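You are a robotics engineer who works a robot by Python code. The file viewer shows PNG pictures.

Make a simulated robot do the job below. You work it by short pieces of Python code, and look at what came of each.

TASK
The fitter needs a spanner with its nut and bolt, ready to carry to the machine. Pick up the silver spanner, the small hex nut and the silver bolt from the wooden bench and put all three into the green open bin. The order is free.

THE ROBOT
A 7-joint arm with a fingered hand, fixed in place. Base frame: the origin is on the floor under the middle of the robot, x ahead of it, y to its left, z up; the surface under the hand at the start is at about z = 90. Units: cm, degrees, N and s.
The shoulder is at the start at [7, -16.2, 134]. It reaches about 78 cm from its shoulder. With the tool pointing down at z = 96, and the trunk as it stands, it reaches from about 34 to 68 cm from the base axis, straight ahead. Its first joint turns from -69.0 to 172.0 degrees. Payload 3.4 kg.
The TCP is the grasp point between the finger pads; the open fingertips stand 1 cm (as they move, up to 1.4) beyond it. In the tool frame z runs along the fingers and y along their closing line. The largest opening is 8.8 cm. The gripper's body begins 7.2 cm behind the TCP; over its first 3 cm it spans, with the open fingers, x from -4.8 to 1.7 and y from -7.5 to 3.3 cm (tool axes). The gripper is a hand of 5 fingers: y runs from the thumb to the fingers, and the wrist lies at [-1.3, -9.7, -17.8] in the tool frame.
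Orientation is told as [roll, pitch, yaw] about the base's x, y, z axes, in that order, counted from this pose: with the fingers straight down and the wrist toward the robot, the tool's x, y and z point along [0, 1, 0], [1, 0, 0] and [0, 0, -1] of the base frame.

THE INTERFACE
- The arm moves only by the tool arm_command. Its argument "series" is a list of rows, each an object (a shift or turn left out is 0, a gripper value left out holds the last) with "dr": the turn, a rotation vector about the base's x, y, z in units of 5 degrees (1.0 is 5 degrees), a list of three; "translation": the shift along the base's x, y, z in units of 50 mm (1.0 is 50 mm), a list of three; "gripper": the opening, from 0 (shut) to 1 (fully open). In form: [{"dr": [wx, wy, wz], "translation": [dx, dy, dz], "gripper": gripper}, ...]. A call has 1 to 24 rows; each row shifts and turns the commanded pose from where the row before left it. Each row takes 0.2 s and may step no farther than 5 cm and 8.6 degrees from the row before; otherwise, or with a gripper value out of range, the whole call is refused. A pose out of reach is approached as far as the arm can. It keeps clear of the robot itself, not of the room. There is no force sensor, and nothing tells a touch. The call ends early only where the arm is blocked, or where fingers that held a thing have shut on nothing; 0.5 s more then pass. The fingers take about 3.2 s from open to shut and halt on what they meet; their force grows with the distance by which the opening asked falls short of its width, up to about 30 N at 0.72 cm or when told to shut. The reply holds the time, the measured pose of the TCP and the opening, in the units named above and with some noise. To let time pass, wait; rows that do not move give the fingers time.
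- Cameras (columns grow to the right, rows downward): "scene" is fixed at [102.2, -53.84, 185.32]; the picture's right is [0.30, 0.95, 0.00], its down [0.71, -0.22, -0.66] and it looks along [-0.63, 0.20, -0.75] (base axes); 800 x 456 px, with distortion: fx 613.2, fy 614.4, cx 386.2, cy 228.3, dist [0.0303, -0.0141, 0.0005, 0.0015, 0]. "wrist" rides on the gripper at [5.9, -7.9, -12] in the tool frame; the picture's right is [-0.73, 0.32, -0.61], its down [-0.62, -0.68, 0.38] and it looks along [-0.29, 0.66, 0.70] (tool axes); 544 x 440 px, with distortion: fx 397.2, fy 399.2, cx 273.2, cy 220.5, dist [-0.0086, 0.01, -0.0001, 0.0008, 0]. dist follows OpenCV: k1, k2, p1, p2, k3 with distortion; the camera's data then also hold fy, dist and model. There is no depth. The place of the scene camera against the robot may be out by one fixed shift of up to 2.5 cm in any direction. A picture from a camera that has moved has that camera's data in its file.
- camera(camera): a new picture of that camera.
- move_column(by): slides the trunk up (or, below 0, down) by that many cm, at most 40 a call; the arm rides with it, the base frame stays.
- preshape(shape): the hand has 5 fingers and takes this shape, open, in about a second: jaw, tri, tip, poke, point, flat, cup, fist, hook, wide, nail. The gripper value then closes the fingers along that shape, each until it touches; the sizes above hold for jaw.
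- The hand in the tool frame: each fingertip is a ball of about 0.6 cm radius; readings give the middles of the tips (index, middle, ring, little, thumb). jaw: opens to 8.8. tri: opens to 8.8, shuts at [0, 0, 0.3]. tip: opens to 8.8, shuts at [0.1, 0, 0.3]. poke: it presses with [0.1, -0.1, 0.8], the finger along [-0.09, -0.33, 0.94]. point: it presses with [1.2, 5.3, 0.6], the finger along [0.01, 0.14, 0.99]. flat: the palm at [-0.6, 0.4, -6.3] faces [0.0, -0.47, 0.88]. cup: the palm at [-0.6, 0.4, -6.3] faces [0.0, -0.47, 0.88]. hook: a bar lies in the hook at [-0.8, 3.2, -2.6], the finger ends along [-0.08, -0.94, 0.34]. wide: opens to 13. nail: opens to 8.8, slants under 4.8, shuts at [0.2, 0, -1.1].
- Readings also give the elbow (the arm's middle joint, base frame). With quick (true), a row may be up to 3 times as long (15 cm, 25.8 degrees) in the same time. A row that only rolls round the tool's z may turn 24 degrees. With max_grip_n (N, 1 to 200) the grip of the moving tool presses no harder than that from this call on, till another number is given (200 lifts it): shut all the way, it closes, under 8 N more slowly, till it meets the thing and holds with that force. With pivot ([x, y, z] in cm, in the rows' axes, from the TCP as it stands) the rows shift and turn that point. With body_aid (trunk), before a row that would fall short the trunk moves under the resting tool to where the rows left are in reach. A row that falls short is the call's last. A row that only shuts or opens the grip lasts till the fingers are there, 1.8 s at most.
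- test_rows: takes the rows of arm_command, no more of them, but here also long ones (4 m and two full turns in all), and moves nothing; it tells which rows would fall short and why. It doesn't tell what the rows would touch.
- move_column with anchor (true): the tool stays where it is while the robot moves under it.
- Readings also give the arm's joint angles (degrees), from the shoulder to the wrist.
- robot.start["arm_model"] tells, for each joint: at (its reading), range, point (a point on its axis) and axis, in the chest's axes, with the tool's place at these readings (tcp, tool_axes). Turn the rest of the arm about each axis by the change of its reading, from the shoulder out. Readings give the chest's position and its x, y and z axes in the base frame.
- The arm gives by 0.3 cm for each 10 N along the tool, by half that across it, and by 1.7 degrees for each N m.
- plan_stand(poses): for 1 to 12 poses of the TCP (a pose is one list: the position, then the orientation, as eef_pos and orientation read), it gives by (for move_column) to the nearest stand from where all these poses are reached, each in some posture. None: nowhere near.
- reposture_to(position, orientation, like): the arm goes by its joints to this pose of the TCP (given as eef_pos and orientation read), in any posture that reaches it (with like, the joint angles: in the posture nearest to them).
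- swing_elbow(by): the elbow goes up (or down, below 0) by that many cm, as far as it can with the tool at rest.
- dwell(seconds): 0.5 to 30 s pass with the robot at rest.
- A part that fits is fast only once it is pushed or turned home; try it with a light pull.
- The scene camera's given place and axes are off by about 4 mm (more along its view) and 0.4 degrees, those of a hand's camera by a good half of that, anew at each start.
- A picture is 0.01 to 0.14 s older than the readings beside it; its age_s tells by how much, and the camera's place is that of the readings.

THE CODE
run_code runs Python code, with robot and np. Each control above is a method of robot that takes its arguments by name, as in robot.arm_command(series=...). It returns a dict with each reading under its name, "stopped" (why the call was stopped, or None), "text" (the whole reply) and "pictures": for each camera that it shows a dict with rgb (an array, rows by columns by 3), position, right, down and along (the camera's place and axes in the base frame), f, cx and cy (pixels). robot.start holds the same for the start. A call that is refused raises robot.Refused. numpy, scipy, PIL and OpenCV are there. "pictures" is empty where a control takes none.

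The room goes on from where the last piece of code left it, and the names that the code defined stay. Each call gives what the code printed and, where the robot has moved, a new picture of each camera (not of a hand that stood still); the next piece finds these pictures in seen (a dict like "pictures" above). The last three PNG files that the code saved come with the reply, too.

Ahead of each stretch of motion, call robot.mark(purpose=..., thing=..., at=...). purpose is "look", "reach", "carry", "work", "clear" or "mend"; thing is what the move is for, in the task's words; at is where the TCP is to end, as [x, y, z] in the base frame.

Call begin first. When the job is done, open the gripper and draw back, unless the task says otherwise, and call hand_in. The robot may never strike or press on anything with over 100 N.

Request:
begin()

```text
The code runs in /workdir/runs/start0.
time: 0.0
eef_pos: [37.27, -40.06, 132.88]
orientation: [0.0, -0.1, 0.0]
grip_width: 8.79
shape: jaw
fingertips: [[0.5, 4.96, 0.21], [-0.9, 5.05, 0.35], [-2.27, 5.03, -0.1], [-3.64, 4.86, -1.55], [-0.05, -5.01, 0.13]]
joint angles: [50.3, 101.4, -20.8, 113.0, 97.5, -79.2, 18.9]
elbow: [4.81, -46.99, 139.26]
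trunk travel left (down, up): [-82.6, 11.4]
chest position: [-0.06, -0.4, 133.96]
chest axes: [[1.0, 0.0002, 0.0002], [-0.0002, 1.0, 0.0025], [-0.0002, -0.0025, 1.0]]
at 0 s; pictures: scene, wrist
```

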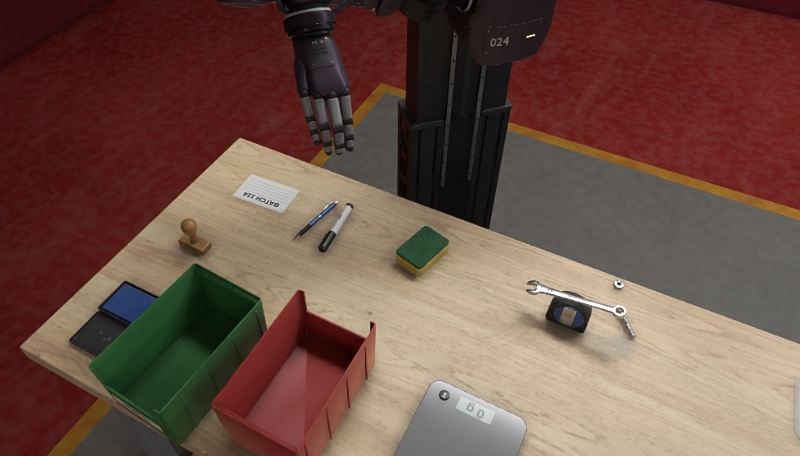

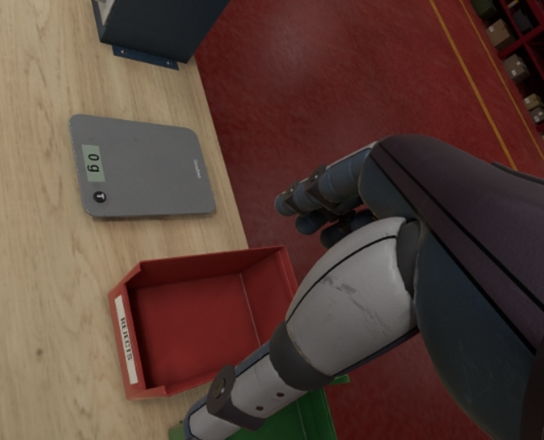

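```python
from PIL import Image
import cv2, json
print({k:v for k,v in robot.start.items() if k!='pictures'})
P=robot.start['pictures']
for k,p in P.items(): print(k,{a:b for a,b in p.items() if a!='rgb'})
s=P['scene']['rgb']
def crop(img,box,sc,name):
    im=Image.fromarray(img).crop(box); im=im.resize((im.width*sc,im.height*sc),Image.BICUBIC); im.save(name)
crop(s,(505,255,665,375),7,'c1.png')
crop(s,(60,240,400,456),3,'c2.png')
```

```text
{'stopped': None, 'text': 'time: 0.0\neef_pos: [37.27, -40.06, 132.88]\norientation: [0.0, -0.1, 0.0]\ngrip_width: 8.79\nshape: jaw\nfingertips: [[0.5, 4.96, 0.21], [-0.9, 5.05, 0.35], [-2.27, 5.03, -0.1], [-3.64, 4.86, -1.55], [-0.05, -5.01, 0.13]]\njoint angles: [50.3, 101.4, -20.8, 113.0, 97.5, -79.2, 18.9]\nelbow: [4.81, -46.99, 139.26]\ntrunk travel left (down, up): [-82.6, 11.4]\nchest position: [-0.06, -0.4, 133.96]\nchest axes: [[1.0, 0.0002, 0.0002], [-0.0002, 1.0, 0.0025], [-0.0002, -0.0025, 1.0]]', 'time': 0.0, 'eef_pos': [37.27, -40.06, 132.88], 'orientation': [0.0, -0.1, 0.0], 'grip_width': 8.79, 'shape': 'jaw', 'fingertips': [[0.5, 4.96, 0.21], [-0.9, 5.05, 0.35], [-2.27, 5.03, -0.1], [-3.64, 4.86, -1.55], [-0.05, -5.01, 0.13]], 'joint angles': [50.3, 101.4, -20.8, 113.0, 97.5, -79.2, 18.9], 'elbow': [4.81, -46.99, 139.26], 'trunk travel left (down, up)': [-82.6, 11.4], 'chest position': [-0.06, -0.4, 133.96], 'chest axes': [[1.0, 0.0002, 0.0002], [-0.0002, 1.0, 0.0025], [-0.0002, -0.0025, 1.0]], 'arm_model': {'at': [50.34, 101.35, -20.77, 113.0, 97.47, -79.2, 18.93], 'range': [[-66.0, 170.0], [-23.0, 147.0], [-147.0, 147.0], [2.0, 144.0], [-164.0, 164.0], [-81.0, 81.0], [-172.0, 172.0]], 'point': [[7.02, -9.18, 0.02], [7.02, -15.83, 0.04], [5.62, -24.91, 1.23], [4.8, -46.31, 5.42], [12.51, -46.28, 9.72], [27.69, -40.61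, 16.97], [31.0, -40.62, 12.58]], 'axis': [[0.0, -1.0, 0.0025], [-0.6383, -0.0019, -0.7697], [-0.1515, -0.9801, 0.1281], [-0.4793, 0.1862, 0.8577], [0.855, 0.3198, 0.4083], [0.2588, -0.9453, 0.1983], [0.6017, -0.0029, -0.7988]], 'slides': [False, False, False, False, False, False, False], 'tcp': [37.37, -39.41, -0.82], 'tool_axes': [[0.0003, 1.0, -0.0034], [1.0, -0.0003, -0.0002], [-0.0002, -0.0034, -1.0]]}}
scene {'position': array([102.2 , -53.84, 185.32]), 'right': array([0.298 , 0.9546, 0.    ]), 'down': array([ 0.7136, -0.2228, -0.6642]), 'along': array([-0.6341,  0.198 , -0.7475]), 'f': 613.2, 'cx': 386.2, 'cy': 228.3, 'fy': 614.4, 'dist': array([ 0.0303, -0.0141,  0.0005,  0.0015,  0.    ]), 'model': 'radial', 'age_s': 0.053}
wrist {'position': array([ 29.5 , -34.12, 145.01]), 'right': array([ 0.3237, -0.726 ,  0.6068]), 'down': array([-0.6813, -0.6238, -0.383 ]), 'along': array([ 0.6565, -0.2894, -0.6965]), 'f': 397.2, 'cx': 273.2, 'cy': 220.5, 'fy': 399.2, 'dist': array([-0.0086,  0.01  , -0.0001,  0.0008,  0.    ]), 'model': 'radial', 'age_s': 0.015}
at 0 s; pictures: c1.png, c2.png
```

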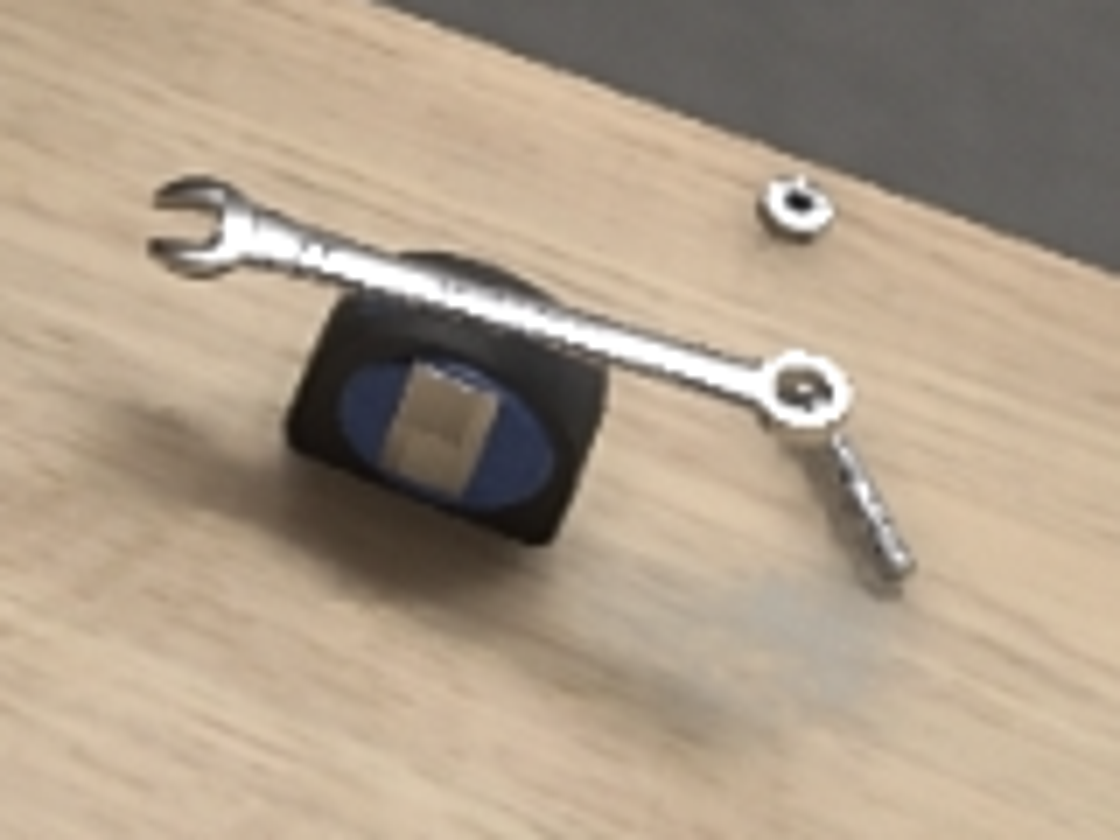

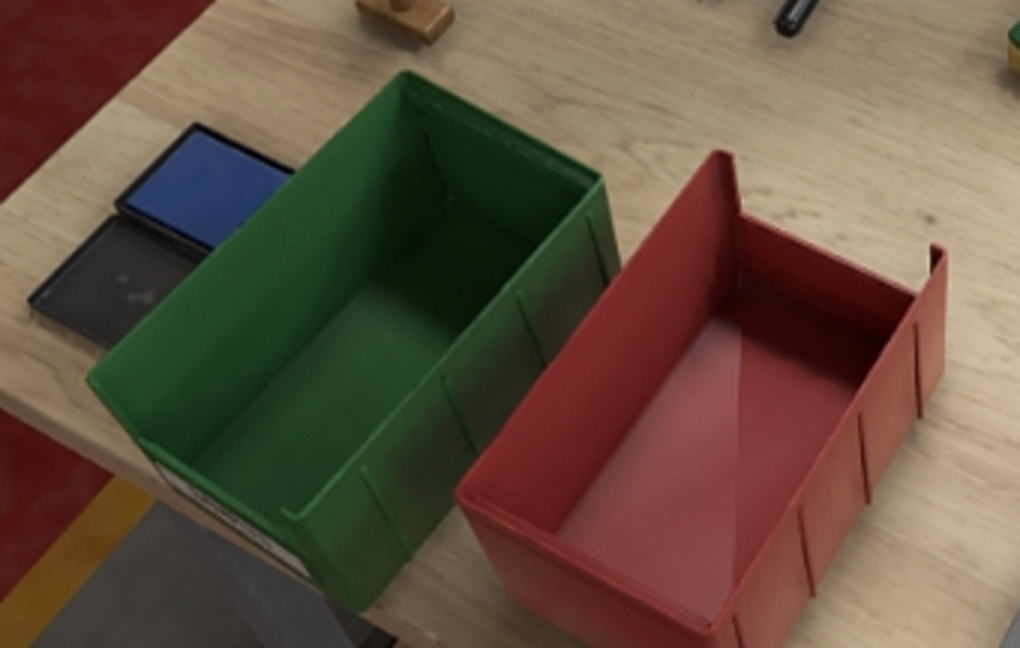

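```python
from scipy.spatial.transform import Rotation as Rot
def K(p): return np.array([[p['f'],0,p['cx']],[0,p['fy'],p['cy']],[0,0,1.]])
def Rc(p): return np.array([p['right'],p['down'],p['along']],float)
def ray(p,uv):
    n=cv2.undistortPoints(np.array([[uv]],float),K(p),np.array(p['dist'],float))[0,0]
    d=Rc(p).T@np.array([n[0],n[1],1]); return d/np.linalg.norm(d)
def onz(p,uv,z,off=np.zeros(3)):
    o=np.array(p['position'])+off; d=ray(p,uv); return o+d*(z-o[2])/d[2]
def proj(p,X,off=np.zeros(3)):
    X=np.atleast_2d(np.array(X,float)); c=(X-np.array(p['position'])-off)@Rc(p).T
    return cv2.projectPoints(c,np.zeros(3),np.zeros(3),K(p),np.array(p['dist'],float))[0][:,0]
def tri(obs):
    A=np.zeros((3,3));b=np.zeros(3);L=[]
    for p,uv,off in obs:
        d=ray(p,uv);o=np.array(p['position'])+off;M=np.eye(3)-np.outer(d,d);A+=M;b+=M@o;L.append((M,o))
    X=np.linalg.solve(A,b); return X,[round(float(np.linalg.norm(M@(X-o))),2) for M,o in L]
R0=np.array([[0,1,0],[1,0,0],[0,0,-1.]]).T
def Rt(o): return Rot.from_euler('xyz',o,degrees=True).as_matrix()@R0
def ori(R): return Rot.from_matrix(R@R0.T).as_euler('xyz',degrees=True)
np.set_printoptions(precision=2,suppress=True)
S0=P['scene'];W0=P['wrist']
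def gridcrop(img,box,sc,name,pts=None,step=10):
    im=np.array(Image.fromarray(img).crop(box).resize(((box[2]-box[0])*sc,(box[3]-box[1])*sc),Image.BICUBIC))
    for u in range((box[0]//step+1)*step,box[2],step):
        x=int((u-box[0]+.5)*sc); cv2.line(im,(x,0),(x,8),(255,255,0),1); cv2.putText(im,str(u),(x-12,20),0,0.35,(255,255,0),1)
    for v in range((box[1]//step+1)*step,box[3],step):
        y=int((v-box[1]+.5)*sc); cv2.line(im,(0,y),(8,y),(255,255,0),1); cv2.putText(im,str(v),(10,y+4),0,0.35,(255,255,0),1)
    if pts is not None:
        for q in pts: cv2.drawMarker(im,(int((q[0]-box[0]+.5)*sc),int((q[1]-box[1]+.5)*sc)),(0,255,255),0,9,1)
    Image.fromarray(im).save(name)
tips=np.array(robot.start['eef_pos'])+np.array(robot.start['fingertips'])@Rt(robot.start['orientation']).T
print(proj(S0,tips)); print(proj(W0,tips))
gridcrop(S0['rgb'],(285,90,375,170),10,'c1.png',proj(S0,tips))
gridcrop(S0['rgb'],(200,280,540,456),4,'c2.png',step=20)
gridcrop(W0['rgb'],(50,100,370,440),3,'c3.png',proj(W0,tips),step=20)
for n,uv,z in [('nut',(618.5,284),90.6),('boltend',(632,335),90.4),('bolthead',(619,311),90.6),('sp open',(533,287),96),('sp ring',(619.5,310),96),('tape bl',(546,319),90),('tape br',(583,333),90)]:
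    print(n,onz(S0,uv,z))
```

```text
[[353.8  143.92]
 [343.66 147.29]
 [333.19 146.61]
 [321.67 139.16]
 [331.27  99.81]]
[[285.8  208.5 ]
 [305.43 226.96]
 [331.47 241.45]
 [372.97 251.3 ]
 [201.11 436.45]]
nut [48.51  9.21 90.6 ]
boltend [58.99  5.56 90.4 ]
bolthead [53.93  5.99 90.6 ]
sp open [47.67 -9.27 96.  ]
sp ring [56.52  2.78 96.  ]
tape bl [51.24 -7.26 90.  ]
tape br [55.87 -2.31 90.  ]
at 0 s; pictures: c1.png, c2.png, c3.png
```

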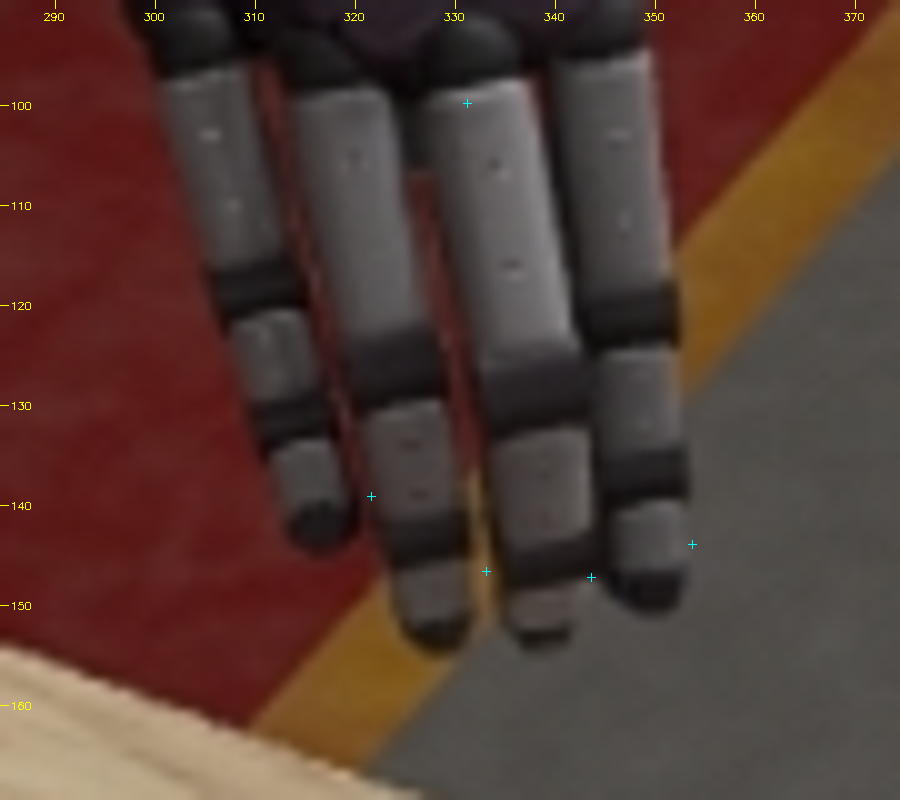

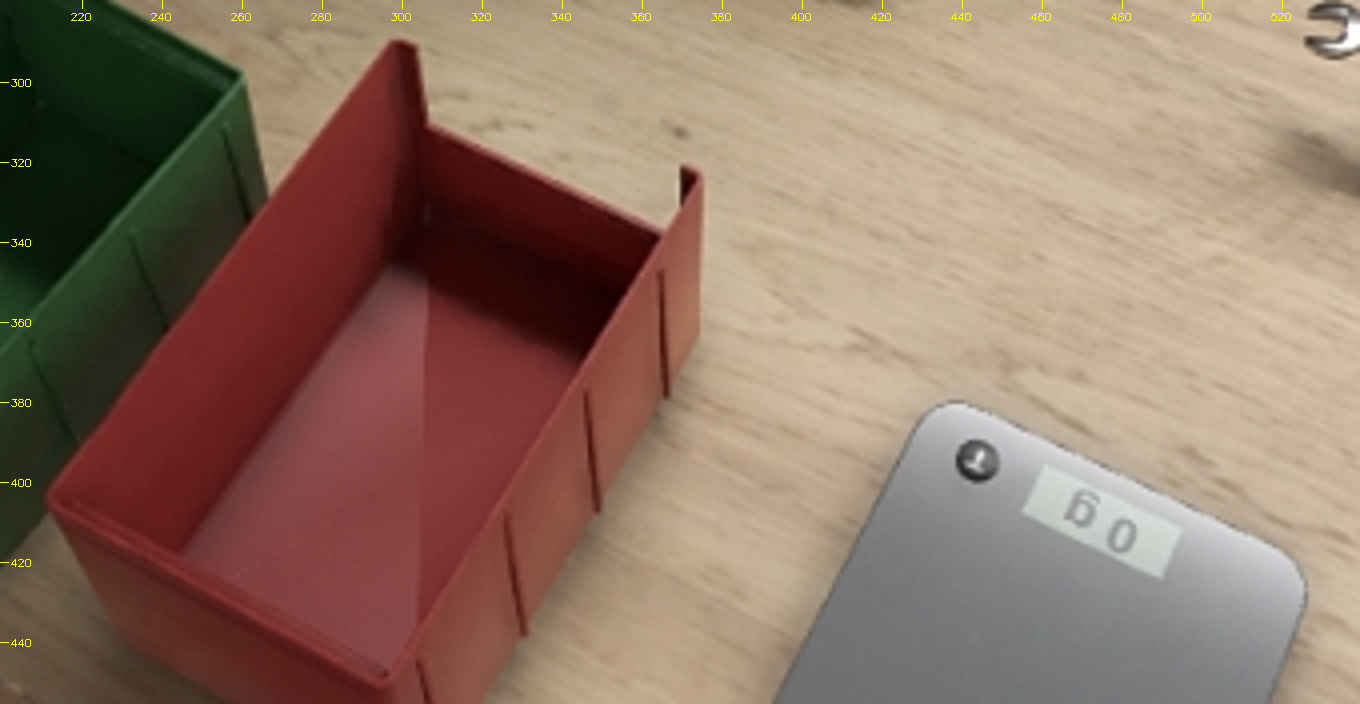

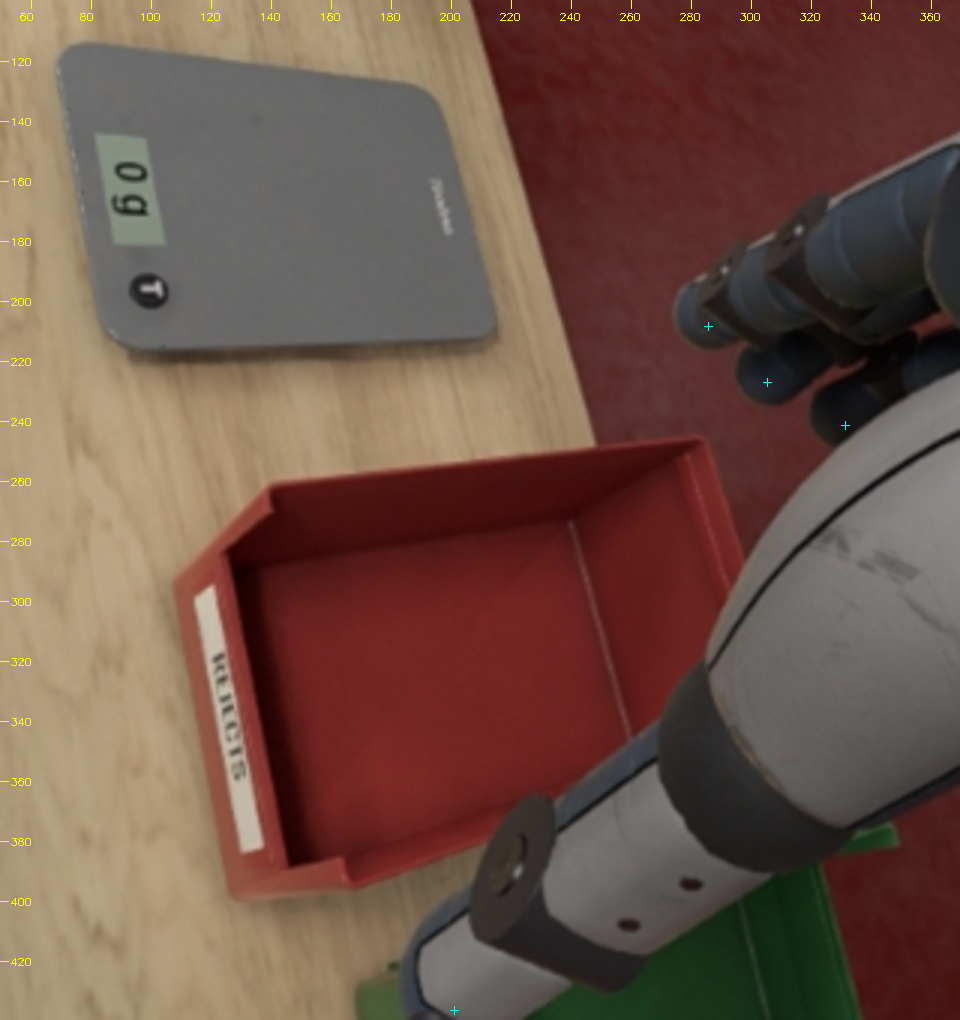

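```python
from scipy.optimize import least_squares
pairs=[((443.75,394.5),(99.2,196.5)),((460.25,395.5),(87.2,181.2)),((495.25,411),(81.2,143.8)),((490.5,424),(98.5,145.2)),((455,408),(104.5,181.2)),
((374.75,322.5),(139.5,261.2)),((297.75,289.75),(166.8,395.5)),((295.75,451.5),(284.2,245.2)),((369.5,312.5),(39,352))]
tp=np.array([(349.3,147),(338.5,150.5),(328,151),(316.5,141.5)])
Z=np.zeros(3)
def res(x):
    r=list((proj(S0,tips[:4],x)-tp).ravel())
    for a,b in pairs:
        X,_=tri([(S0,a,x),(W0,b,Z)]); r+=list(proj(S0,X,x)[0]-a)+list(proj(W0,X)[0]-b)
    return np.r_[r,x/1.5]
f=least_squares(res,np.zeros(3));off=f.x;print(off,f.fun)
print(np.sqrt(np.diag(np.linalg.inv(f.jac.T@f.jac))))
for a,b in pairs: print(tri([(S0,a,off),(W0,b,Z)]))
for n,uv,z in [('nut',(618.5,284),90.6),('boltend',(632,335),90.4),('bolthead',(619,311),90.6),('sp open',(533,287),96),('sp ring',(619.5,310),96),('tape bl',(546,319),90),('tape br',(583,333),90),
 ('g1',(194.5,263.5),101),('g2',(260,298),101),('g3',(159,413),101),('g4',(89,366),101),('gb',(180,443),90),('t1',(240,138),90),('t2',(22,347),90),('t3',(799,343),90)]:
    print(n,onz(S0,uv,z,off))
```

```text
[-0.83  0.86 -0.37] [-0.31  0.07  0.21 -0.01  0.07 -1.17 -0.17  0.83  0.08 -0.08  0.    0.06
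  0.15 -0.1   0.06  0.13 -0.23  0.   -0.24 -0.24 -0.56  0.09 -0.47 -0.54
  0.06 -0.08 -0.02  0.04  0.34 -0.09  0.25  0.36  0.13 -0.05  0.07  0.17
  0.2  -0.04  0.1   0.13  0.09 -0.07  0.01  0.11 -0.56  0.57 -0.25]
[0.61 0.15 0.53]
(array([ 60.27, -30.42,  92.93]), [0.01, 0.01])
(array([ 61.15, -27.89,  92.77]), [0.02, 0.02])
(array([ 65.31, -23.71,  92.98]), [0.04, 0.04])
(array([ 67.04, -25.35,  92.95]), [0.09, 0.09])
(array([ 62.88, -29.5 ,  92.76]), [0.0, 0.0])
(array([ 50.55, -38.94, 103.56]), [0.05, 0.05])
(array([ 40.5 , -49.14, 103.16]), [0.02, 0.02])
(array([ 66.6 , -54.87, 103.14]), [0.02, 0.02])
(array([ 40.43, -37.14,  91.12]), [0.01, 0.01])
nut [47.89  9.82 90.6 ]
boltend [58.32  6.19 90.4 ]
bolthead [53.28  6.62 90.6 ]
sp open [47.06 -8.6  96.  ]
sp ring [55.88  3.4  96.  ]
tape bl [50.61 -6.59 90.  ]
tape br [55.22 -1.66 90.  ]
g1 [ 28.01 -65.03 101.  ]
g2 [ 38.66 -55.39 101.  ]
g3 [ 54.27 -72.57 101.  ]
g4 [ 43.34 -82.22 101.  ]
gb [ 54.2  -72.29  90.  ]
t1 [-16.93 -52.5   90.  ]
t2 [ 28.29 -97.24  90.  ]
t3 [68.06 33.32 90.  ]
at 0 s; pictures: none, as the robot has not moved
```

```python
AM=robot.start['arm_model'];q0=np.array(AM['at']);rng=np.array(AM['range'])
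pt=np.array(AM['point']);ax=np.array(AM['axis']);ax/=np.linalg.norm(ax,axis=1)[:,None]
def fk(q,cz=133.96):
    R=np.eye(3);t=np.zeros(3);pts=[]
    for i in range(7):
        pts.append(R@pt[i]+t)
        Ri=Rot.from_rotvec(ax[i]*np.radians(q[i]-q0[i])).as_matrix();ti=pt[i]-Ri@pt[i]
        t=R@ti+t;R=R@Ri
    c=np.array([-0.06,-0.4,cz])
    return R@np.array(AM['tcp'])+t+c,R@np.array(AM['tool_axes']).T,np.array(pts)+c
def ik(p,R,cz,qi,w=0.002):
    mid=rng.mean(1);half=(rng[:,1]-rng[:,0])/2
    def r(q):
        a,B,_=fk(q,cz);return np.r_[a-p,Rot.from_matrix(B@R.T).as_rotvec()*30,w*(q-qi),0.15*((q-mid)/half)**5]
    f=least_squares(r,np.clip(qi,rng[:,0]+.1,rng[:,1]-.1),bounds=(rng[:,0],rng[:,1]))
    return f.x,np.linalg.norm(f.fun[:6])
G=[onz(S0,uv,103.3,off) for uv in [(194.5,263.5),(260,298),(159,413),(89,366)]];G=np.array(G);print(G,G.mean(0),[np.linalg.norm(G[i]-G[i-1]) for i in range(4)])
print(onz(S0,(180,443),90.7,off))
for z in (96,97,98): print(z,onz(S0,(553.1,296.6),z,off),onz(S0,(591.4,307.6),z,off),onz(S0,(526,286),z,off),onz(S0,(626,311.5),z,off))
print(onz(S0,(546,318),90.7,off),onz(S0,(583,333),90.7,off))
def Rl(yaw,tx=0,ty=0): # yaw, then lean about tool y, then tool x
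    return Rt([0,0,yaw])@Rot.from_euler('XY',[tx,ty],degrees=True).as_matrix()
for cz in (134,126,120):
    print('cz',cz)
    for n,p,R in [('sp',(52,-3.3,97.5),Rl(-36)),('bolt',(56,6,91),Rl(85)),('nut',(48.3,9.3,91),Rl(45)),('bin',(41,-67,94),Rl(-45)),
                  ('b-115',(42,-68,95),Rl(-115)),('b25',(42,-68,95),Rl(25)),('b-115t',(42,-68,95),Rl(-115,-20,15)),('b25t',(42,-68,95),Rl(25,-20,-15)),('b25t2',(42,-68,95),Rl(25,-25,-25))]:
        q,e=ik(np.array(p),R,cz,q0);print(n,q.round(),round(e,2),R[:,2],fk(q,cz)[2][3])
```

```text
[[ 30.02 -64.7  103.3 ]
 [ 40.38 -55.32 103.3 ]
 [ 55.56 -72.03 103.3 ]
 [ 44.92 -81.42 103.3 ]] [ 42.72 -68.37 103.3 ] [np.float64(22.400567127787067), np.float64(13.974389581700736), np.float64(22.57982149031267), np.float64(14.183421394571502)]
[ 54.54 -72.15  90.7 ]
96 [49.98 -6.17 96.  ] [54.02 -0.95 96.  ] [46.49 -9.69 96.  ] [56.47  4.29 96.  ]
97 [50.56 -6.69 97.  ] [54.55 -1.54 97.  ] [ 47.11 -10.17  97.  ] [56.98  3.65 97.  ]
98 [51.14 -7.22 98.  ] [55.08 -2.12 98.  ] [ 47.72 -10.66  98.  ] [57.48  3.01 98.  ]
[50.79 -6.83 90.7 ] [55.56 -2.04 90.7 ]
cz 134
sp [  83.   12. -119.   89.   49.  -81.  129.] 0.0 [ 0.  0. -1.] [ 37.26 -20.33 128.74]
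bolt [ 56.  -3. -55.  25.  81. -59. -76.] 0.02 [ 0.  0. -1.] [ 33.39 -12.16 118.3 ]
nut [ 40.  12. -67.  82.  30. -54.  18.] 0.0 [ 0.  0. -1.] [ 27.44 -19.95 111.03]
bin [ 31.  62. -37.  30.  76. -32.   5.] 0.0 [ 0.  0. -1.] [ 17.15 -42.81 121.7 ]
b-115 [ 56.  49. -58.  12.  40. -61.  90.] 3.07 [ 0.  0. -1.] [ 26.17 -37.94 122.96]
b25 [ 42.  61. -24.  12. 103. -65. -96.] 7.71 [ 0.  0. -1.] [ 19.58 -42.66 123.79]
b-115t [ 50.  45. -69.  15.  22. -56. 121.] 0.05 [ 0.09 -0.41 -0.91] [ 25.93 -36.21 119.76]
b25t [  28.   59.    2.   12.  116.  -62. -118.] 5.74 [ 0.41 -0.09 -0.91] [ 16.88 -42.72 121.27]
b25t2 [ 31.  62. -75.  12.  26.  56.  41.] 4.34 [ 0.53 -0.22 -0.82] [ 16.2  -42.29 119.96]
cz 126
sp [  98.   12. -123.   98.   62.  -80.  130.] 0.0 [ 0.  0. -1.] [ 37.58 -20.33 128.89]
bolt [ 60.   8. -63.  52.  83. -63. -55.] 0.0 [ 0.  0. -1.] [ 34.45 -17.87 111.74]
nut [ 50.  16. -70.  94.  36. -64.  26.] 0.0 [ 0.  0. -1.] [ 30.83 -21.99 107.07]
bin [ 27.  76. -37.  51.  73. -39.  22.] 0.0 [ 0.  0. -1.] [ 13.09 -45.8  118.92]
b-115 [ 67.  51. -65.  12.  43. -69.  84.] 1.03 [ 0.  0. -1.] [ 27.03 -38.8  118.93]
b25 [ 53.  65. -30.  12.  99. -73. -92.] 5.88 [ 0.  0. -1.] [ 19.93 -43.65 119.48]
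b-115t [ 47.  62. -58.  50.  19. -77. 119.] 0.0 [ 0.09 -0.41 -0.91] [ 20.01 -42.47 115.84]
b25t [  36.   64.   -4.   12.  113.  -68. -111.] 3.32 [ 0.41 -0.09 -0.91] [ 17.17 -44.05 116.84]
b25t2 [ 40.  68. -82.  12.  21.  61.  49.] 1.6 [ 0.53 -0.22 -0.82] [ 16.47 -43.83 115.51]
cz 120
sp [ 108.   12. -123.  101.   71.  -79.  128.] 0.0 [ 0.  0. -1.] [ 36.58 -20.41 128.28]
bolt [ 66.  11. -66.  60.  87. -66. -47.] 0.0 [ 0.  0. -1.] [ 35.62 -19.81 108.69]
nut [ 60.  18. -75. 100.  43. -68.  33.] 0.0 [ 0.  0. -1.] [ 33.66 -23.05 105.78]
bin [ 30.  83. -37.  58.  74. -46.  25.] 0.0 [ 0.  0. -1.] [ 11.75 -46.66 116.28]
b-115 [ 76.  53. -72.  13.  44. -75.  81.] 0.12 [ 0.  0. -1.] [ 27.25 -39.37 116.07]
b25 [ 65.  68. -39.  12.  98. -78. -88.] 5.06 [ 0.  0. -1.] [ 20.09 -44.11 116.41]
b-115t [ 66.  70. -82.  60.  31. -81. 121.] 0.01 [ 0.09 -0.41 -0.91] [ 19.06 -44.37 115.11]
b25t [  45.   68.  -11.   12.  111.  -72. -106.] 2.07 [ 0.41 -0.09 -0.91] [ 17.35 -44.79 113.78]
b25t2 [ 50.  73. -85.  14.  13.  63.  56.] 0.12 [ 0.53 -0.22 -0.82] [ 16.18 -44.96 112.81]
at 0 s; pictures: none, as the robot has not moved
```

```python
from scipy.spatial.transform import Slerp
from scipy.interpolate import PchipInterpolator
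st={'p':np.array(robot.start['eef_pos']),'R':Rt([0,0,0]),'g':1.0,'last':robot.start}
def plan(wps,v=4.0,w=7.0,g=None,ease=True,nmin=1):
    ps=[st['p']]+[np.array(a,float) for a,_ in wps];Rs=[st['R']]
    for _,b in wps: Rs.append(Rs[-1] if b is None else b)
    c=[max(np.linalg.norm(ps[i+1]-ps[i])/v,np.degrees(Rot.from_matrix(Rs[i+1]@Rs[i].T).magnitude())/w,1e-3) for i in range(len(wps))]
    T=np.r_[0,np.cumsum(c)];fp=PchipInterpolator(T,np.array(ps));fr=Slerp(T,Rot.from_matrix(np.array(Rs)))
    n=max(nmin,int(np.ceil(T[-1]-1e-6)))
    while True:
        wt=np.ones(n)
        if ease and n>=4: wt[0]=wt[-1]=.4;wt[1]=wt[-2]=.8
        t=np.clip(np.r_[0,np.cumsum(wt)]/wt.sum()*T[-1],0,T[-1]);pp=fp(t);rr=fr(t)
        dp=np.diff(pp,axis=0);dr=np.degrees((rr[1:]*rr[:-1].inv()).as_rotvec())
        if np.linalg.norm(dp,axis=1).max()<=min(4.9,v*1.2) and np.linalg.norm(dr,axis=1).max()<=min(8.4,w*1.2): break
        n+=1
    rows=[{'translation':(dp[i]/5).tolist(),'dr':(dr[i]/5).tolist()} for i in range(n)]
    if g is not None:
        for r in rows: r['gripper']=float(g)
    return rows,ps[-1],Rs[-1],(pp,rr)
def show(r):
    st['last']=r
    print({k:r.get(k) for k in ('stopped','time','eef_pos','orientation','grip_width','joint angles','fingertips','chest position')})
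    t=[l for l in r['text'].split('\n') if l.split(':')[0] not in r]
    if t: print(t)
def go(wps,v=4.0,w=7.0,g=None,ease=True,nmin=1,**kw):
    rows,p,R,_=plan(wps,v,w,g,ease,nmin)
    for i in range(0,len(rows),24):
        r=robot.arm_command(series=rows[i:i+24],**kw)
        if r['stopped']: break
    show(r)
    if r['stopped']: st['p']=np.array(r['eef_pos']);st['R']=Rt(r['orientation'])
    else: st['p']=p;st['R']=R
    print('aim',p,ori(R),len(rows),'rows')
    return r
def test(wps,**kw):
    rows=plan(wps,**kw)[0];r=robot.test_rows(series=rows[:24]);print(len(rows),r['text'])
cam_t=np.array([5.9,-7.9,-12]);camR=Rc(W0)@Rt(robot.start['orientation'])
def vcam(p,R):
    c=dict(W0);c['position']=np.array(p)+R@cam_t;M=camR@R.T;c['right'],c['down'],c['along']=M;return c
pts=np.array([[47.1,-10.2,97],[52,-3.3,97],[57,3.65,97],[48.3,9.3,91.3],[53.7,6.2,91.3],[58.6,5.8,91.2]])
for p,y in [((44,-18,121),-20),((46,-12,117),-27),((47,-8,114),-30),((50,-3.3,109),-35.5),((52,-3.3,104),-35.5)]:
    print(p,proj(vcam(p,Rl(y)),pts).round().tolist(),ik(np.array(p),Rl(y),134,q0))
test([((47,-8,114),Rl(-30)),((52,-3.3,104),Rl(-35.5)),((52,-3.3,97),None)])
```

```text
(44, -18, 121) [[-6.0, 309.0], [-86.0, 221.0], [-174.0, 124.0], [-396.0, 236.0], [-240.0, 184.0], [-185.0, 137.0]] (array([ 124.18,   53.48, -119.2 ,  133.85,   66.57,  -81.  ,  101.25]), np.float64(0.005189025650616672))
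(46, -12, 117) [[80.0, 347.0], [-15.0, 265.0], [-123.0, 171.0], [-328.0, 319.0], [-189.0, 241.0], [-147.0, 181.0]] (array([ 119.44,   34.69, -123.48,  127.11,   66.04,  -80.09,  121.04]), np.float64(0.0044883360795323415))
(47, -8, 114) [[148.0, 357.0], [51.0, 279.0], [-61.0, 188.0], [-247.0, 350.0], [-128.0, 262.0], [-95.0, 197.0]] (array([ 115.11,   23.98, -124.62,  120.87,   66.55,  -79.53,  129.43]), np.float64(0.004281010331722999))
(50, -3.3, 109) [[246.0, 382.0], [143.0, 312.0], [16.0, 225.0], [-157.0, 425.0], [-55.0, 310.0], [-36.0, 233.0]] (array([ 106.06,   11.99, -124.86,  105.26,   67.31,  -79.21,  133.67]), np.float64(0.003987390834976017))
(52, -3.3, 104) [[299.0, 411.0], [181.0, 330.0], [30.0, 225.0], [-192.0, 482.0], [-58.0, 328.0], [-35.0, 234.0]] (array([  95.28,   12.28, -122.2 ,   96.84,   59.24,  -79.8 ,  130.16]), np.float64(0.004189127835234515))
16 would fall short: row 10, 11, 12, 13, 14, 15, 16 (row 10: joint 2, 6 at its end (1 is at the shoulder); short by 3.1 cm and 3.0 degrees; another posture of the arm reaches the last pose; with body_aid the robot looks for a place from which the rows are in reach)
fingertips at the last pose, as now bent (base frame): [[56.4, -5.6, 96.9], [55.7, -6.8, 96.8], [54.8, -8.0, 97.1], [53.9, -8.9, 98.7], [48.0, -0.3, 97.0]]
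at 0 s; pictures: scene, wrist
```

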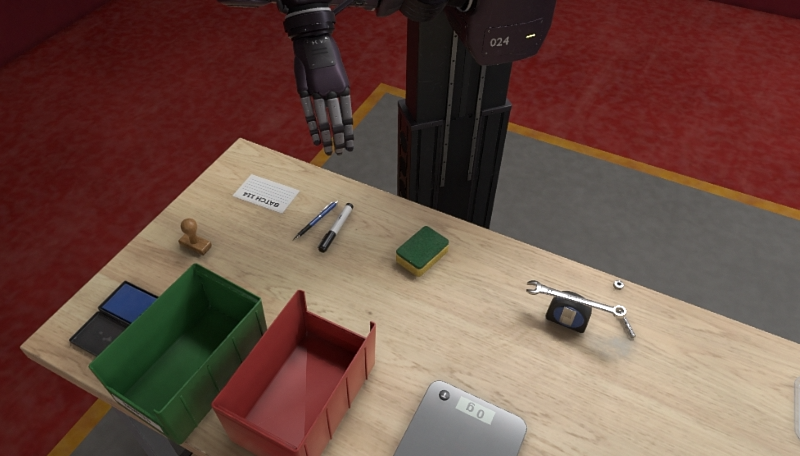

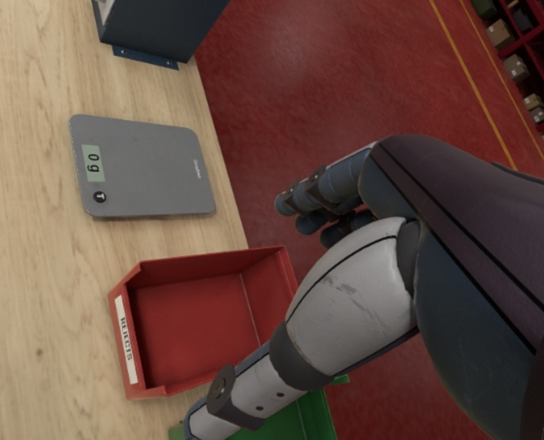

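```python
def family(p,R,cz,qi):
    out=[];q=qi.copy()
    for j1 in range(40,150,10):
        def r(x):
            a,B,_=fk(np.r_[j1,x],cz);return np.r_[a-p,Rot.from_matrix(B@R.T).as_rotvec()*30]
        f=least_squares(r,qi[1:])
        if np.linalg.norm(f.fun)<.05: print('  ',np.r_[j1,f.x].round(),fk(np.r_[j1,f.x],cz)[2][3])
qi=np.array([106,12,-125,105,67,-79,133.])
for p,cz in [((50,-3.3,109),134),((52,-3.3,97),134),((52,-3.3,97),128)]:
    print(p,cz);family(np.array(p),Rl(-35.5),cz,qi)
test([((50,-12,114),Rl(-25,10)),((52,-3.3,106),Rl(-35.5,5)),((52,-3.3,97),Rl(-35.5))])
test([((52,-3.3,106),Rl(-35.5,10)),((52,-3.3,97),Rl(-35.5,10))])
test([((52,-3.3,106),Rl(-35.5,0)),((52,-3.3,97),Rl(-35.5,0))])
print(robot.plan_stand(poses=[[52,-3.3,97,0,0,-35.5],[52,-3.3,107,0,0,-35.5],[56,6,91,0,0,85],[48.3,9.3,91,0,0,45],[42,-68,95]+ori(Rl(-118,-18,10)).tolist()])['text'])
```

```text
(50, -3.3, 109) 134
   [  40.    3.  -41.  105.   -9. -123.   65.] [ 28.5  -15.93 111.71]
   [  50.   12.  -55.  105.   10. -123.   84.] [ 31.55 -20.32 115.56]
   [  60.   17.  -68.  105.   26. -119.   98.] [ 33.75 -22.86 119.85]
   [  70.   20.  -80.  105.   37. -113.  109.] [ 35.33 -24.14 124.26]
   [  80.   21.  -92.  105.   47. -105.  117.] [ 36.42 -24.42 128.76]
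   [  90.   19. -105.  105.   55.  -97.  124.] [ 37.05 -23.76 133.35]
   [ 100.   16. -117.  105.   63.  -86.  130.] [ 37.17 -22.04 138.07]
   [ 110.    9. -130.  105.   70.  -74.  136.] [ 36.58 -18.9  142.88]
   [ 120.   -2. -145.  105.   79.  -57.  141.] [ 34.81 -13.54 147.44]
   [ 130.  -22. -164.  105.   94.  -31.  143.] [ 30.38  -3.73 150.1 ]
(52, -3.3, 97) 134
   [  40.   11.  -57.   89.    2. -102.   85.] [ 27.94 -19.68 111.44]
   [  50.   15.  -72.   89.   15. -100.   98.] [ 30.89 -21.81 115.09]
   [ 60.  17. -87.  89.  26. -96. 108.] [ 33.34 -22.61 119.01]
   [  70.   16. -101.   89.   37.  -90.  118.] [ 35.37 -22.28 123.13]
   [  80.   13. -116.   89.   46.  -82.  127.] [ 36.95 -20.76 127.51]
   [  90.    7. -132.   89.   57.  -71.  136.] [ 37.9  -17.63 132.16]
   [ 100.   -6. -151.   89.   69.  -54.  145.] [ 37.51 -11.61 136.89]
(52, -3.3, 97) 128
   [  40.    7.  -48.   96.   -3. -111.   75.] [ 28.29 -18.13 105.58]
   [  50.   14.  -63.   96.   13. -110.   90.] [ 31.23 -21.35 109.39]
   [  60.   18.  -77.   96.   26. -106.  102.] [ 33.52 -23.01 113.49]
   [  70.   19.  -90.   96.   36. -100.  112.] [ 35.31 -23.52 117.75]
   [  80.   18. -103.   96.   46.  -93.  120.] [ 36.66 -23.   122.16]
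   [  90.   14. -117.   96.   55.  -84.  128.] [ 37.54 -21.34 126.76]
   [ 100.    7. -132.   96.   64.  -72.  135.] [ 37.73 -18.11 131.55]
   [ 110.   -5. -149.   96.   74.  -55.  142.] [ 36.62 -12.26 136.24]
16 would fall short: row 11, 12, 13, 14, 15, 16 (row 11: joint 1, 2 at its end (1 is at the shoulder); short by 4.4 cm and 4.0 degrees; another posture of the arm reaches the last pose; with body_aid the robot looks for a place from which the rows are in reach)
fingertips at the last pose, as now bent (base frame): [[56.4, -5.6, 96.9], [55.6, -6.8, 96.8], [54.8, -7.9, 97.1], [53.9, -8.9, 98.7], [48.0, -0.3, 97.0]]
19 would fall short: row 11, 12, 13, 14, 15, 16, 17, 18, 19 (row 11: joint 1, 2, 6 at its end (1 is at the shoulder); short by 3.1 cm and 3.0 degrees; another posture of the arm reaches the last pose; with body_aid the robot looks for a place from which the rows are in reach)
fingertips at the last pose, as now bent (base frame): [[56.3, -5.5, 96.1], [55.5, -6.7, 96.0], [54.8, -7.9, 96.3], [54.1, -9.0, 97.9], [48.1, -0.3, 97.9]]
19 would fall short: row 10, 11, 12, 13, 14, 15, 16, 17, 18, 19 (row 10: joint 2, 6 at its end (1 is at the shoulder); short by 0.9 cm and 1.0 degrees; another posture of the arm reaches the last pose; with body_aid the robot looks for a place from which the rows are in reach)
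fingertips at the last pose, as now bent (base frame): [[56.4, -5.6, 96.9], [55.6, -6.8, 96.8], [54.8, -7.9, 97.1], [53.9, -8.9, 98.7], [48.0, -0.3, 97.0]]
by: -20.0
at 0 s; pictures: scene, wrist
```

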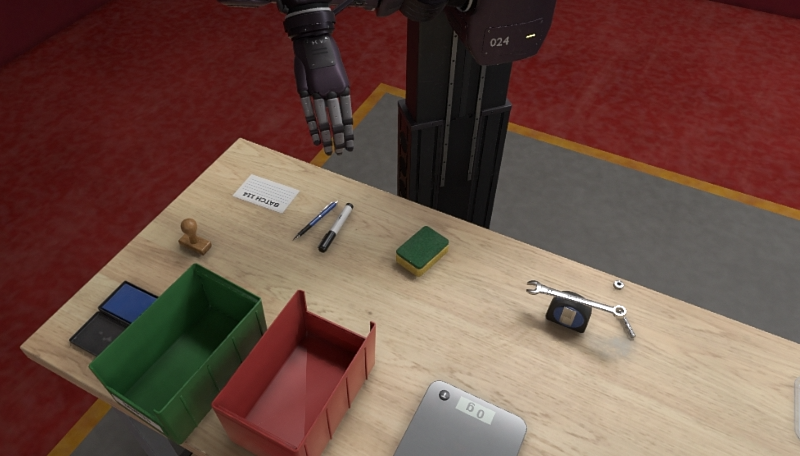

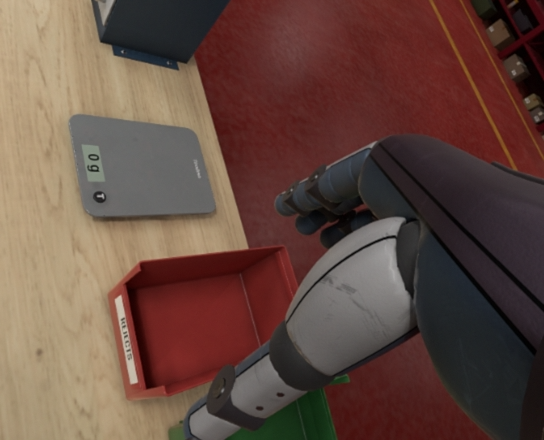

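```python
def ps(p,R): return robot.plan_stand(poses=[list(map(float,p))+ori(R).tolist()])['text']
print('sp',ps((52,-3.3,97),Rl(-35.5)),ps((52,-3.3,107),Rl(-35.5)))
print('bolt',ps((56,6,91),Rl(85)),'nut',ps((48.3,9.3,91),Rl(45)),'bin',ps((41,-67,94),Rl(-45)))
for y,tx,ty in [(-118,-18,10),(-115,-20,15),(-115,-10,15),(-120,-20,20),(-125,-20,25),(-110,-15,10)]:
    print(y,tx,ty,ps((42,-68,95),Rl(y,tx,ty)),ik(np.array((42,-68,95)),Rl(y,tx,ty),128,q0))
test([((45,-34,117),Rl(-8)),((51,-18,111),Rl(-20)),((51,-3.3,107),Rl(-35.5,0)),((52,-3.3,97),Rl(-35.5))])
test([((47,-29,118),Rl(-10)),((51,-3.3,107),Rl(-35.5,0)),((52,-3.3,97),Rl(-35.5))])
q1,e=ik(np.array((50,-2.5,108)),Rl(-35.5),134,qi);print(q1)
for t in np.linspace(0,1,9):
    a,B,J=fk(q0+(q1-q0)*t);print(a,ori(B),J[3])
```

```text
sp by: 0.0 by: 0.0
bolt by: -20.0 nut by: -10.0 bin by: -20.0
-118 -18 10 by: -20.0 (array([ 54.73,  53.73, -64.54,  30.74,  24.19, -72.86, 113.39]), np.float64(0.0029354954196922074))
-115 -20 15 by: -20.0 (array([ 44.76,  59.15, -55.28,  45.46,  16.76, -73.91, 119.35]), np.float64(0.002507896060359958))
-115 -10 15 by: -20.0 (array([ 44.5 ,  61.93, -51.33,  45.7 ,  26.45, -70.42, 113.93]), np.float64(0.0021989283529451568))
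-120 -20 20 by: -20.0 (array([ 43.92,  58.62, -54.62,  45.72,  14.97, -75.02, 125.85]), np.float64(0.0026996564925056937))
-125 -20 25 by: -30.0 (array([ 43.26,  57.63, -53.85,  45.3 ,  12.64, -76.21, 132.17]), np.float64(0.0029591386746099643))
-110 -15 10 by: -20.0 (array([ 46.03,  60.55, -54.25,  44.46,  23.02, -71.2 , 109.57]), np.float64(0.002266383364774621))
18 every row is in reach
fingertips at the last pose, as now bent (base frame): [[56.4, -5.6, 96.9], [55.7, -6.8, 96.8], [54.8, -7.9, 97.1], [53.9, -8.9, 98.7], [48.0, -0.3, 97.0]]
18 every row is in reach
fingertips at the last pose, as now bent (base frame): [[56.4, -5.6, 96.9], [55.6, -6.8, 96.8], [54.8, -7.9, 97.1], [53.9, -8.9, 98.7], [48.0, -0.3, 97.0]]
[ 110.21    5.78 -132.72  103.71   71.39  -71.27  137.56]
[ 37.31 -39.81 133.14] [-0.19  0.01 -0.02] [  4.74 -46.71 139.38]
[ 41.34 -35.01 127.07] [14.05  6.07 -4.82] [  9.85 -47.11 135.03]
[ 44.78 -27.98 122.31] [22.92 14.34 -6.83] [ 15.74 -45.93 132.11]
[ 46.92 -19.94 118.67] [26.14 22.44 -8.18] [ 21.78 -43.31 130.85]
[ 47.57 -12.24 115.65] [ 23.65  28.32 -11.29] [ 27.35 -39.45 131.23]
[ 47.22  -6.1  112.82] [ 16.46  29.89 -17.31] [ 31.93 -34.63 133.04]
[ 46.84  -2.37 110.14] [  7.82  25.5  -24.78] [ 35.11 -29.13 135.89]
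[ 47.52  -1.32 108.15] [  1.65  15.07 -31.12] [ 36.71 -23.25 139.34]
[ 50.    -2.5  107.96] [  0.    0.  -35.5] [ 36.67 -17.24 142.89]
at 0 s; pictures: scene, wrist
```

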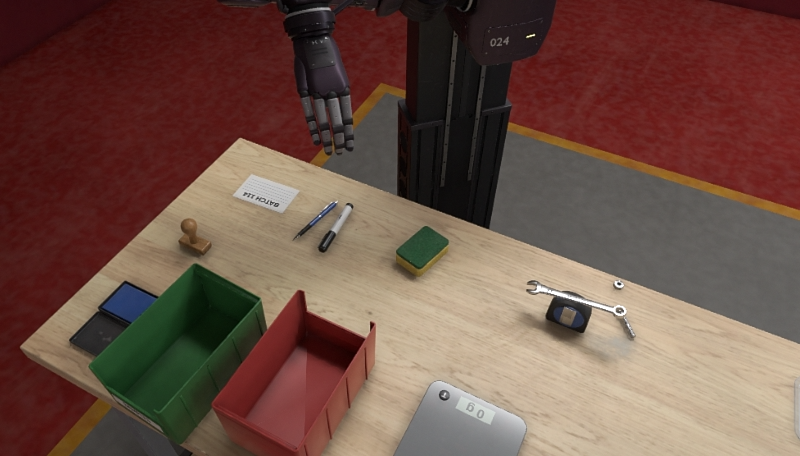

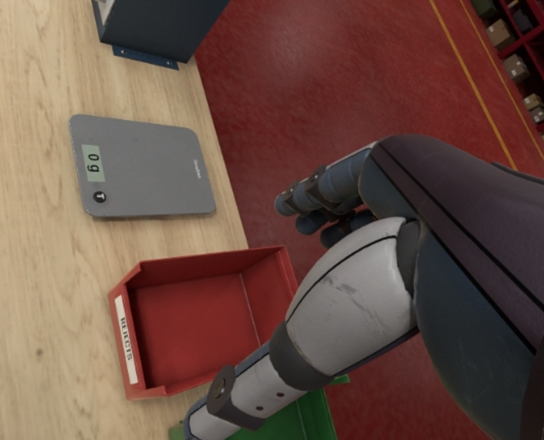

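```python
def ltest(wps):
    p,R=st['p'],st['R'];rows=[]
    for a,B in wps:
        a=np.array(a,float);B=R if B is None else B
        rows.append({'translation':((a-p)/5).tolist(),'dr':(np.degrees(Rot.from_matrix(B@R.T).as_rotvec())/5).tolist()});p,R=a,B
    print(robot.test_rows(series=rows)['text'].split('\nfingertips')[0])
pre=[((47,-29,118),Rl(-10)),((51,-3.3,107),Rl(-35.5,0)),((52,-3.3,97),None),((52,-3.3,103),None),((52,-22,111),Rl(-50)),((47,-48,112),Rl(-85,-5,5))]
for y,tx,ty in [(-118,-18,10),(-115,-20,15),(-115,-10,15),(-120,-20,20)]:
    ltest(pre+[((42,-68,109),Rl(y,tx,ty)),((42,-68,101),None),((42,-68,98),None),((42,-68,96),None),((42,-68,94),None)])
ltest([((41,-67,110),Rl(-45)),((41,-67,98),None),((41,-67,96),None),((41,-67,94),None),((41,-67,92),None)])
ltest([((47,-29,118),Rl(20)),((56,6,105),Rl(85)),((56,6,98),None),((56,6,94),None),((56,6,91),None)])
```

```text
would fall short: row 10, 11 (row 10: the arm is stretched; short by 2.0 cm and 0.0 degrees; the last pose is in reach with the trunk moved by -5.0 cm; with body_aid the robot looks for a place from which the rows are in reach)
would fall short: row 11 (row 11: the arm is stretched; short by 0.7 cm and 0.0 degrees; the last pose is in reach with the trunk moved by -15.0 cm; with body_aid the robot looks for a place from which the rows are in reach)
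every row is in reach
would fall short: row 11 (row 11: the arm is stretched; short by 0.7 cm and 0.0 degrees; the last pose is in reach with the trunk moved by -15.0 cm; with body_aid the robot looks for a place from which the rows are in reach)
every row is in reach
every row is in reach
at 0 s; pictures: scene, wrist
```

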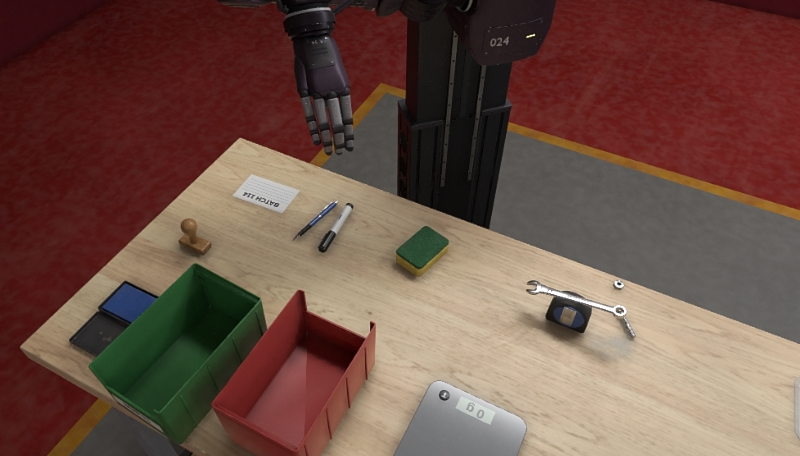

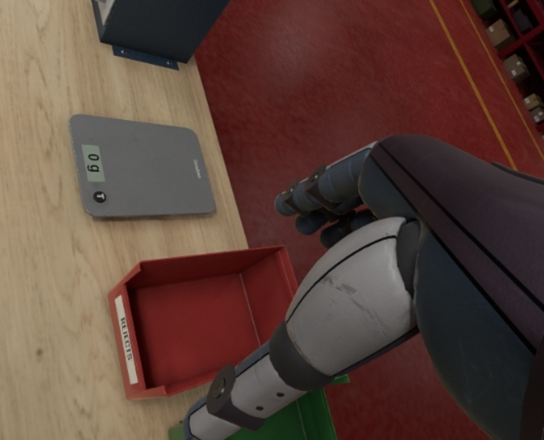

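```python
robot.mark(purpose='reach',thing='silver spanner',at=[52,-3.3,97])
r=go([((47,-29,118),Rl(-10)),((50.3,-4,108.5),Rl(-31))])
W1=robot.camera(camera='wrist')['pictures']['wrist'];S1=robot.camera(camera='scene')['pictures']['scene'];r1=r
gridcrop(W1['rgb'],(0,170,290,440),4,'c1.png',proj(W1,pts),step=20)
```

```text
{'stopped': None, 'time': 3.9, 'eef_pos': [50.5, -3.57, 108.52], 'orientation': [0.0, 0.1, -30.9], 'grip_width': 8.79, 'joint angles': [106.4, 13.2, -125.9, 106.3, 64.9, -76.4, 130.4], 'fingertips': [[0.5, 4.96, 0.21], [-0.9, 5.05, 0.35], [-2.27, 5.03, -0.1], [-3.64, 4.86, -1.55], [-0.05, -5.01, 0.13]], 'chest position': [0.17, -0.18, 133.81]}
aim [ 50.3  -4.  108.5] [  0.   0. -31.] 13 rows
at 4 s; pictures: scene, wrist, c1.png
```

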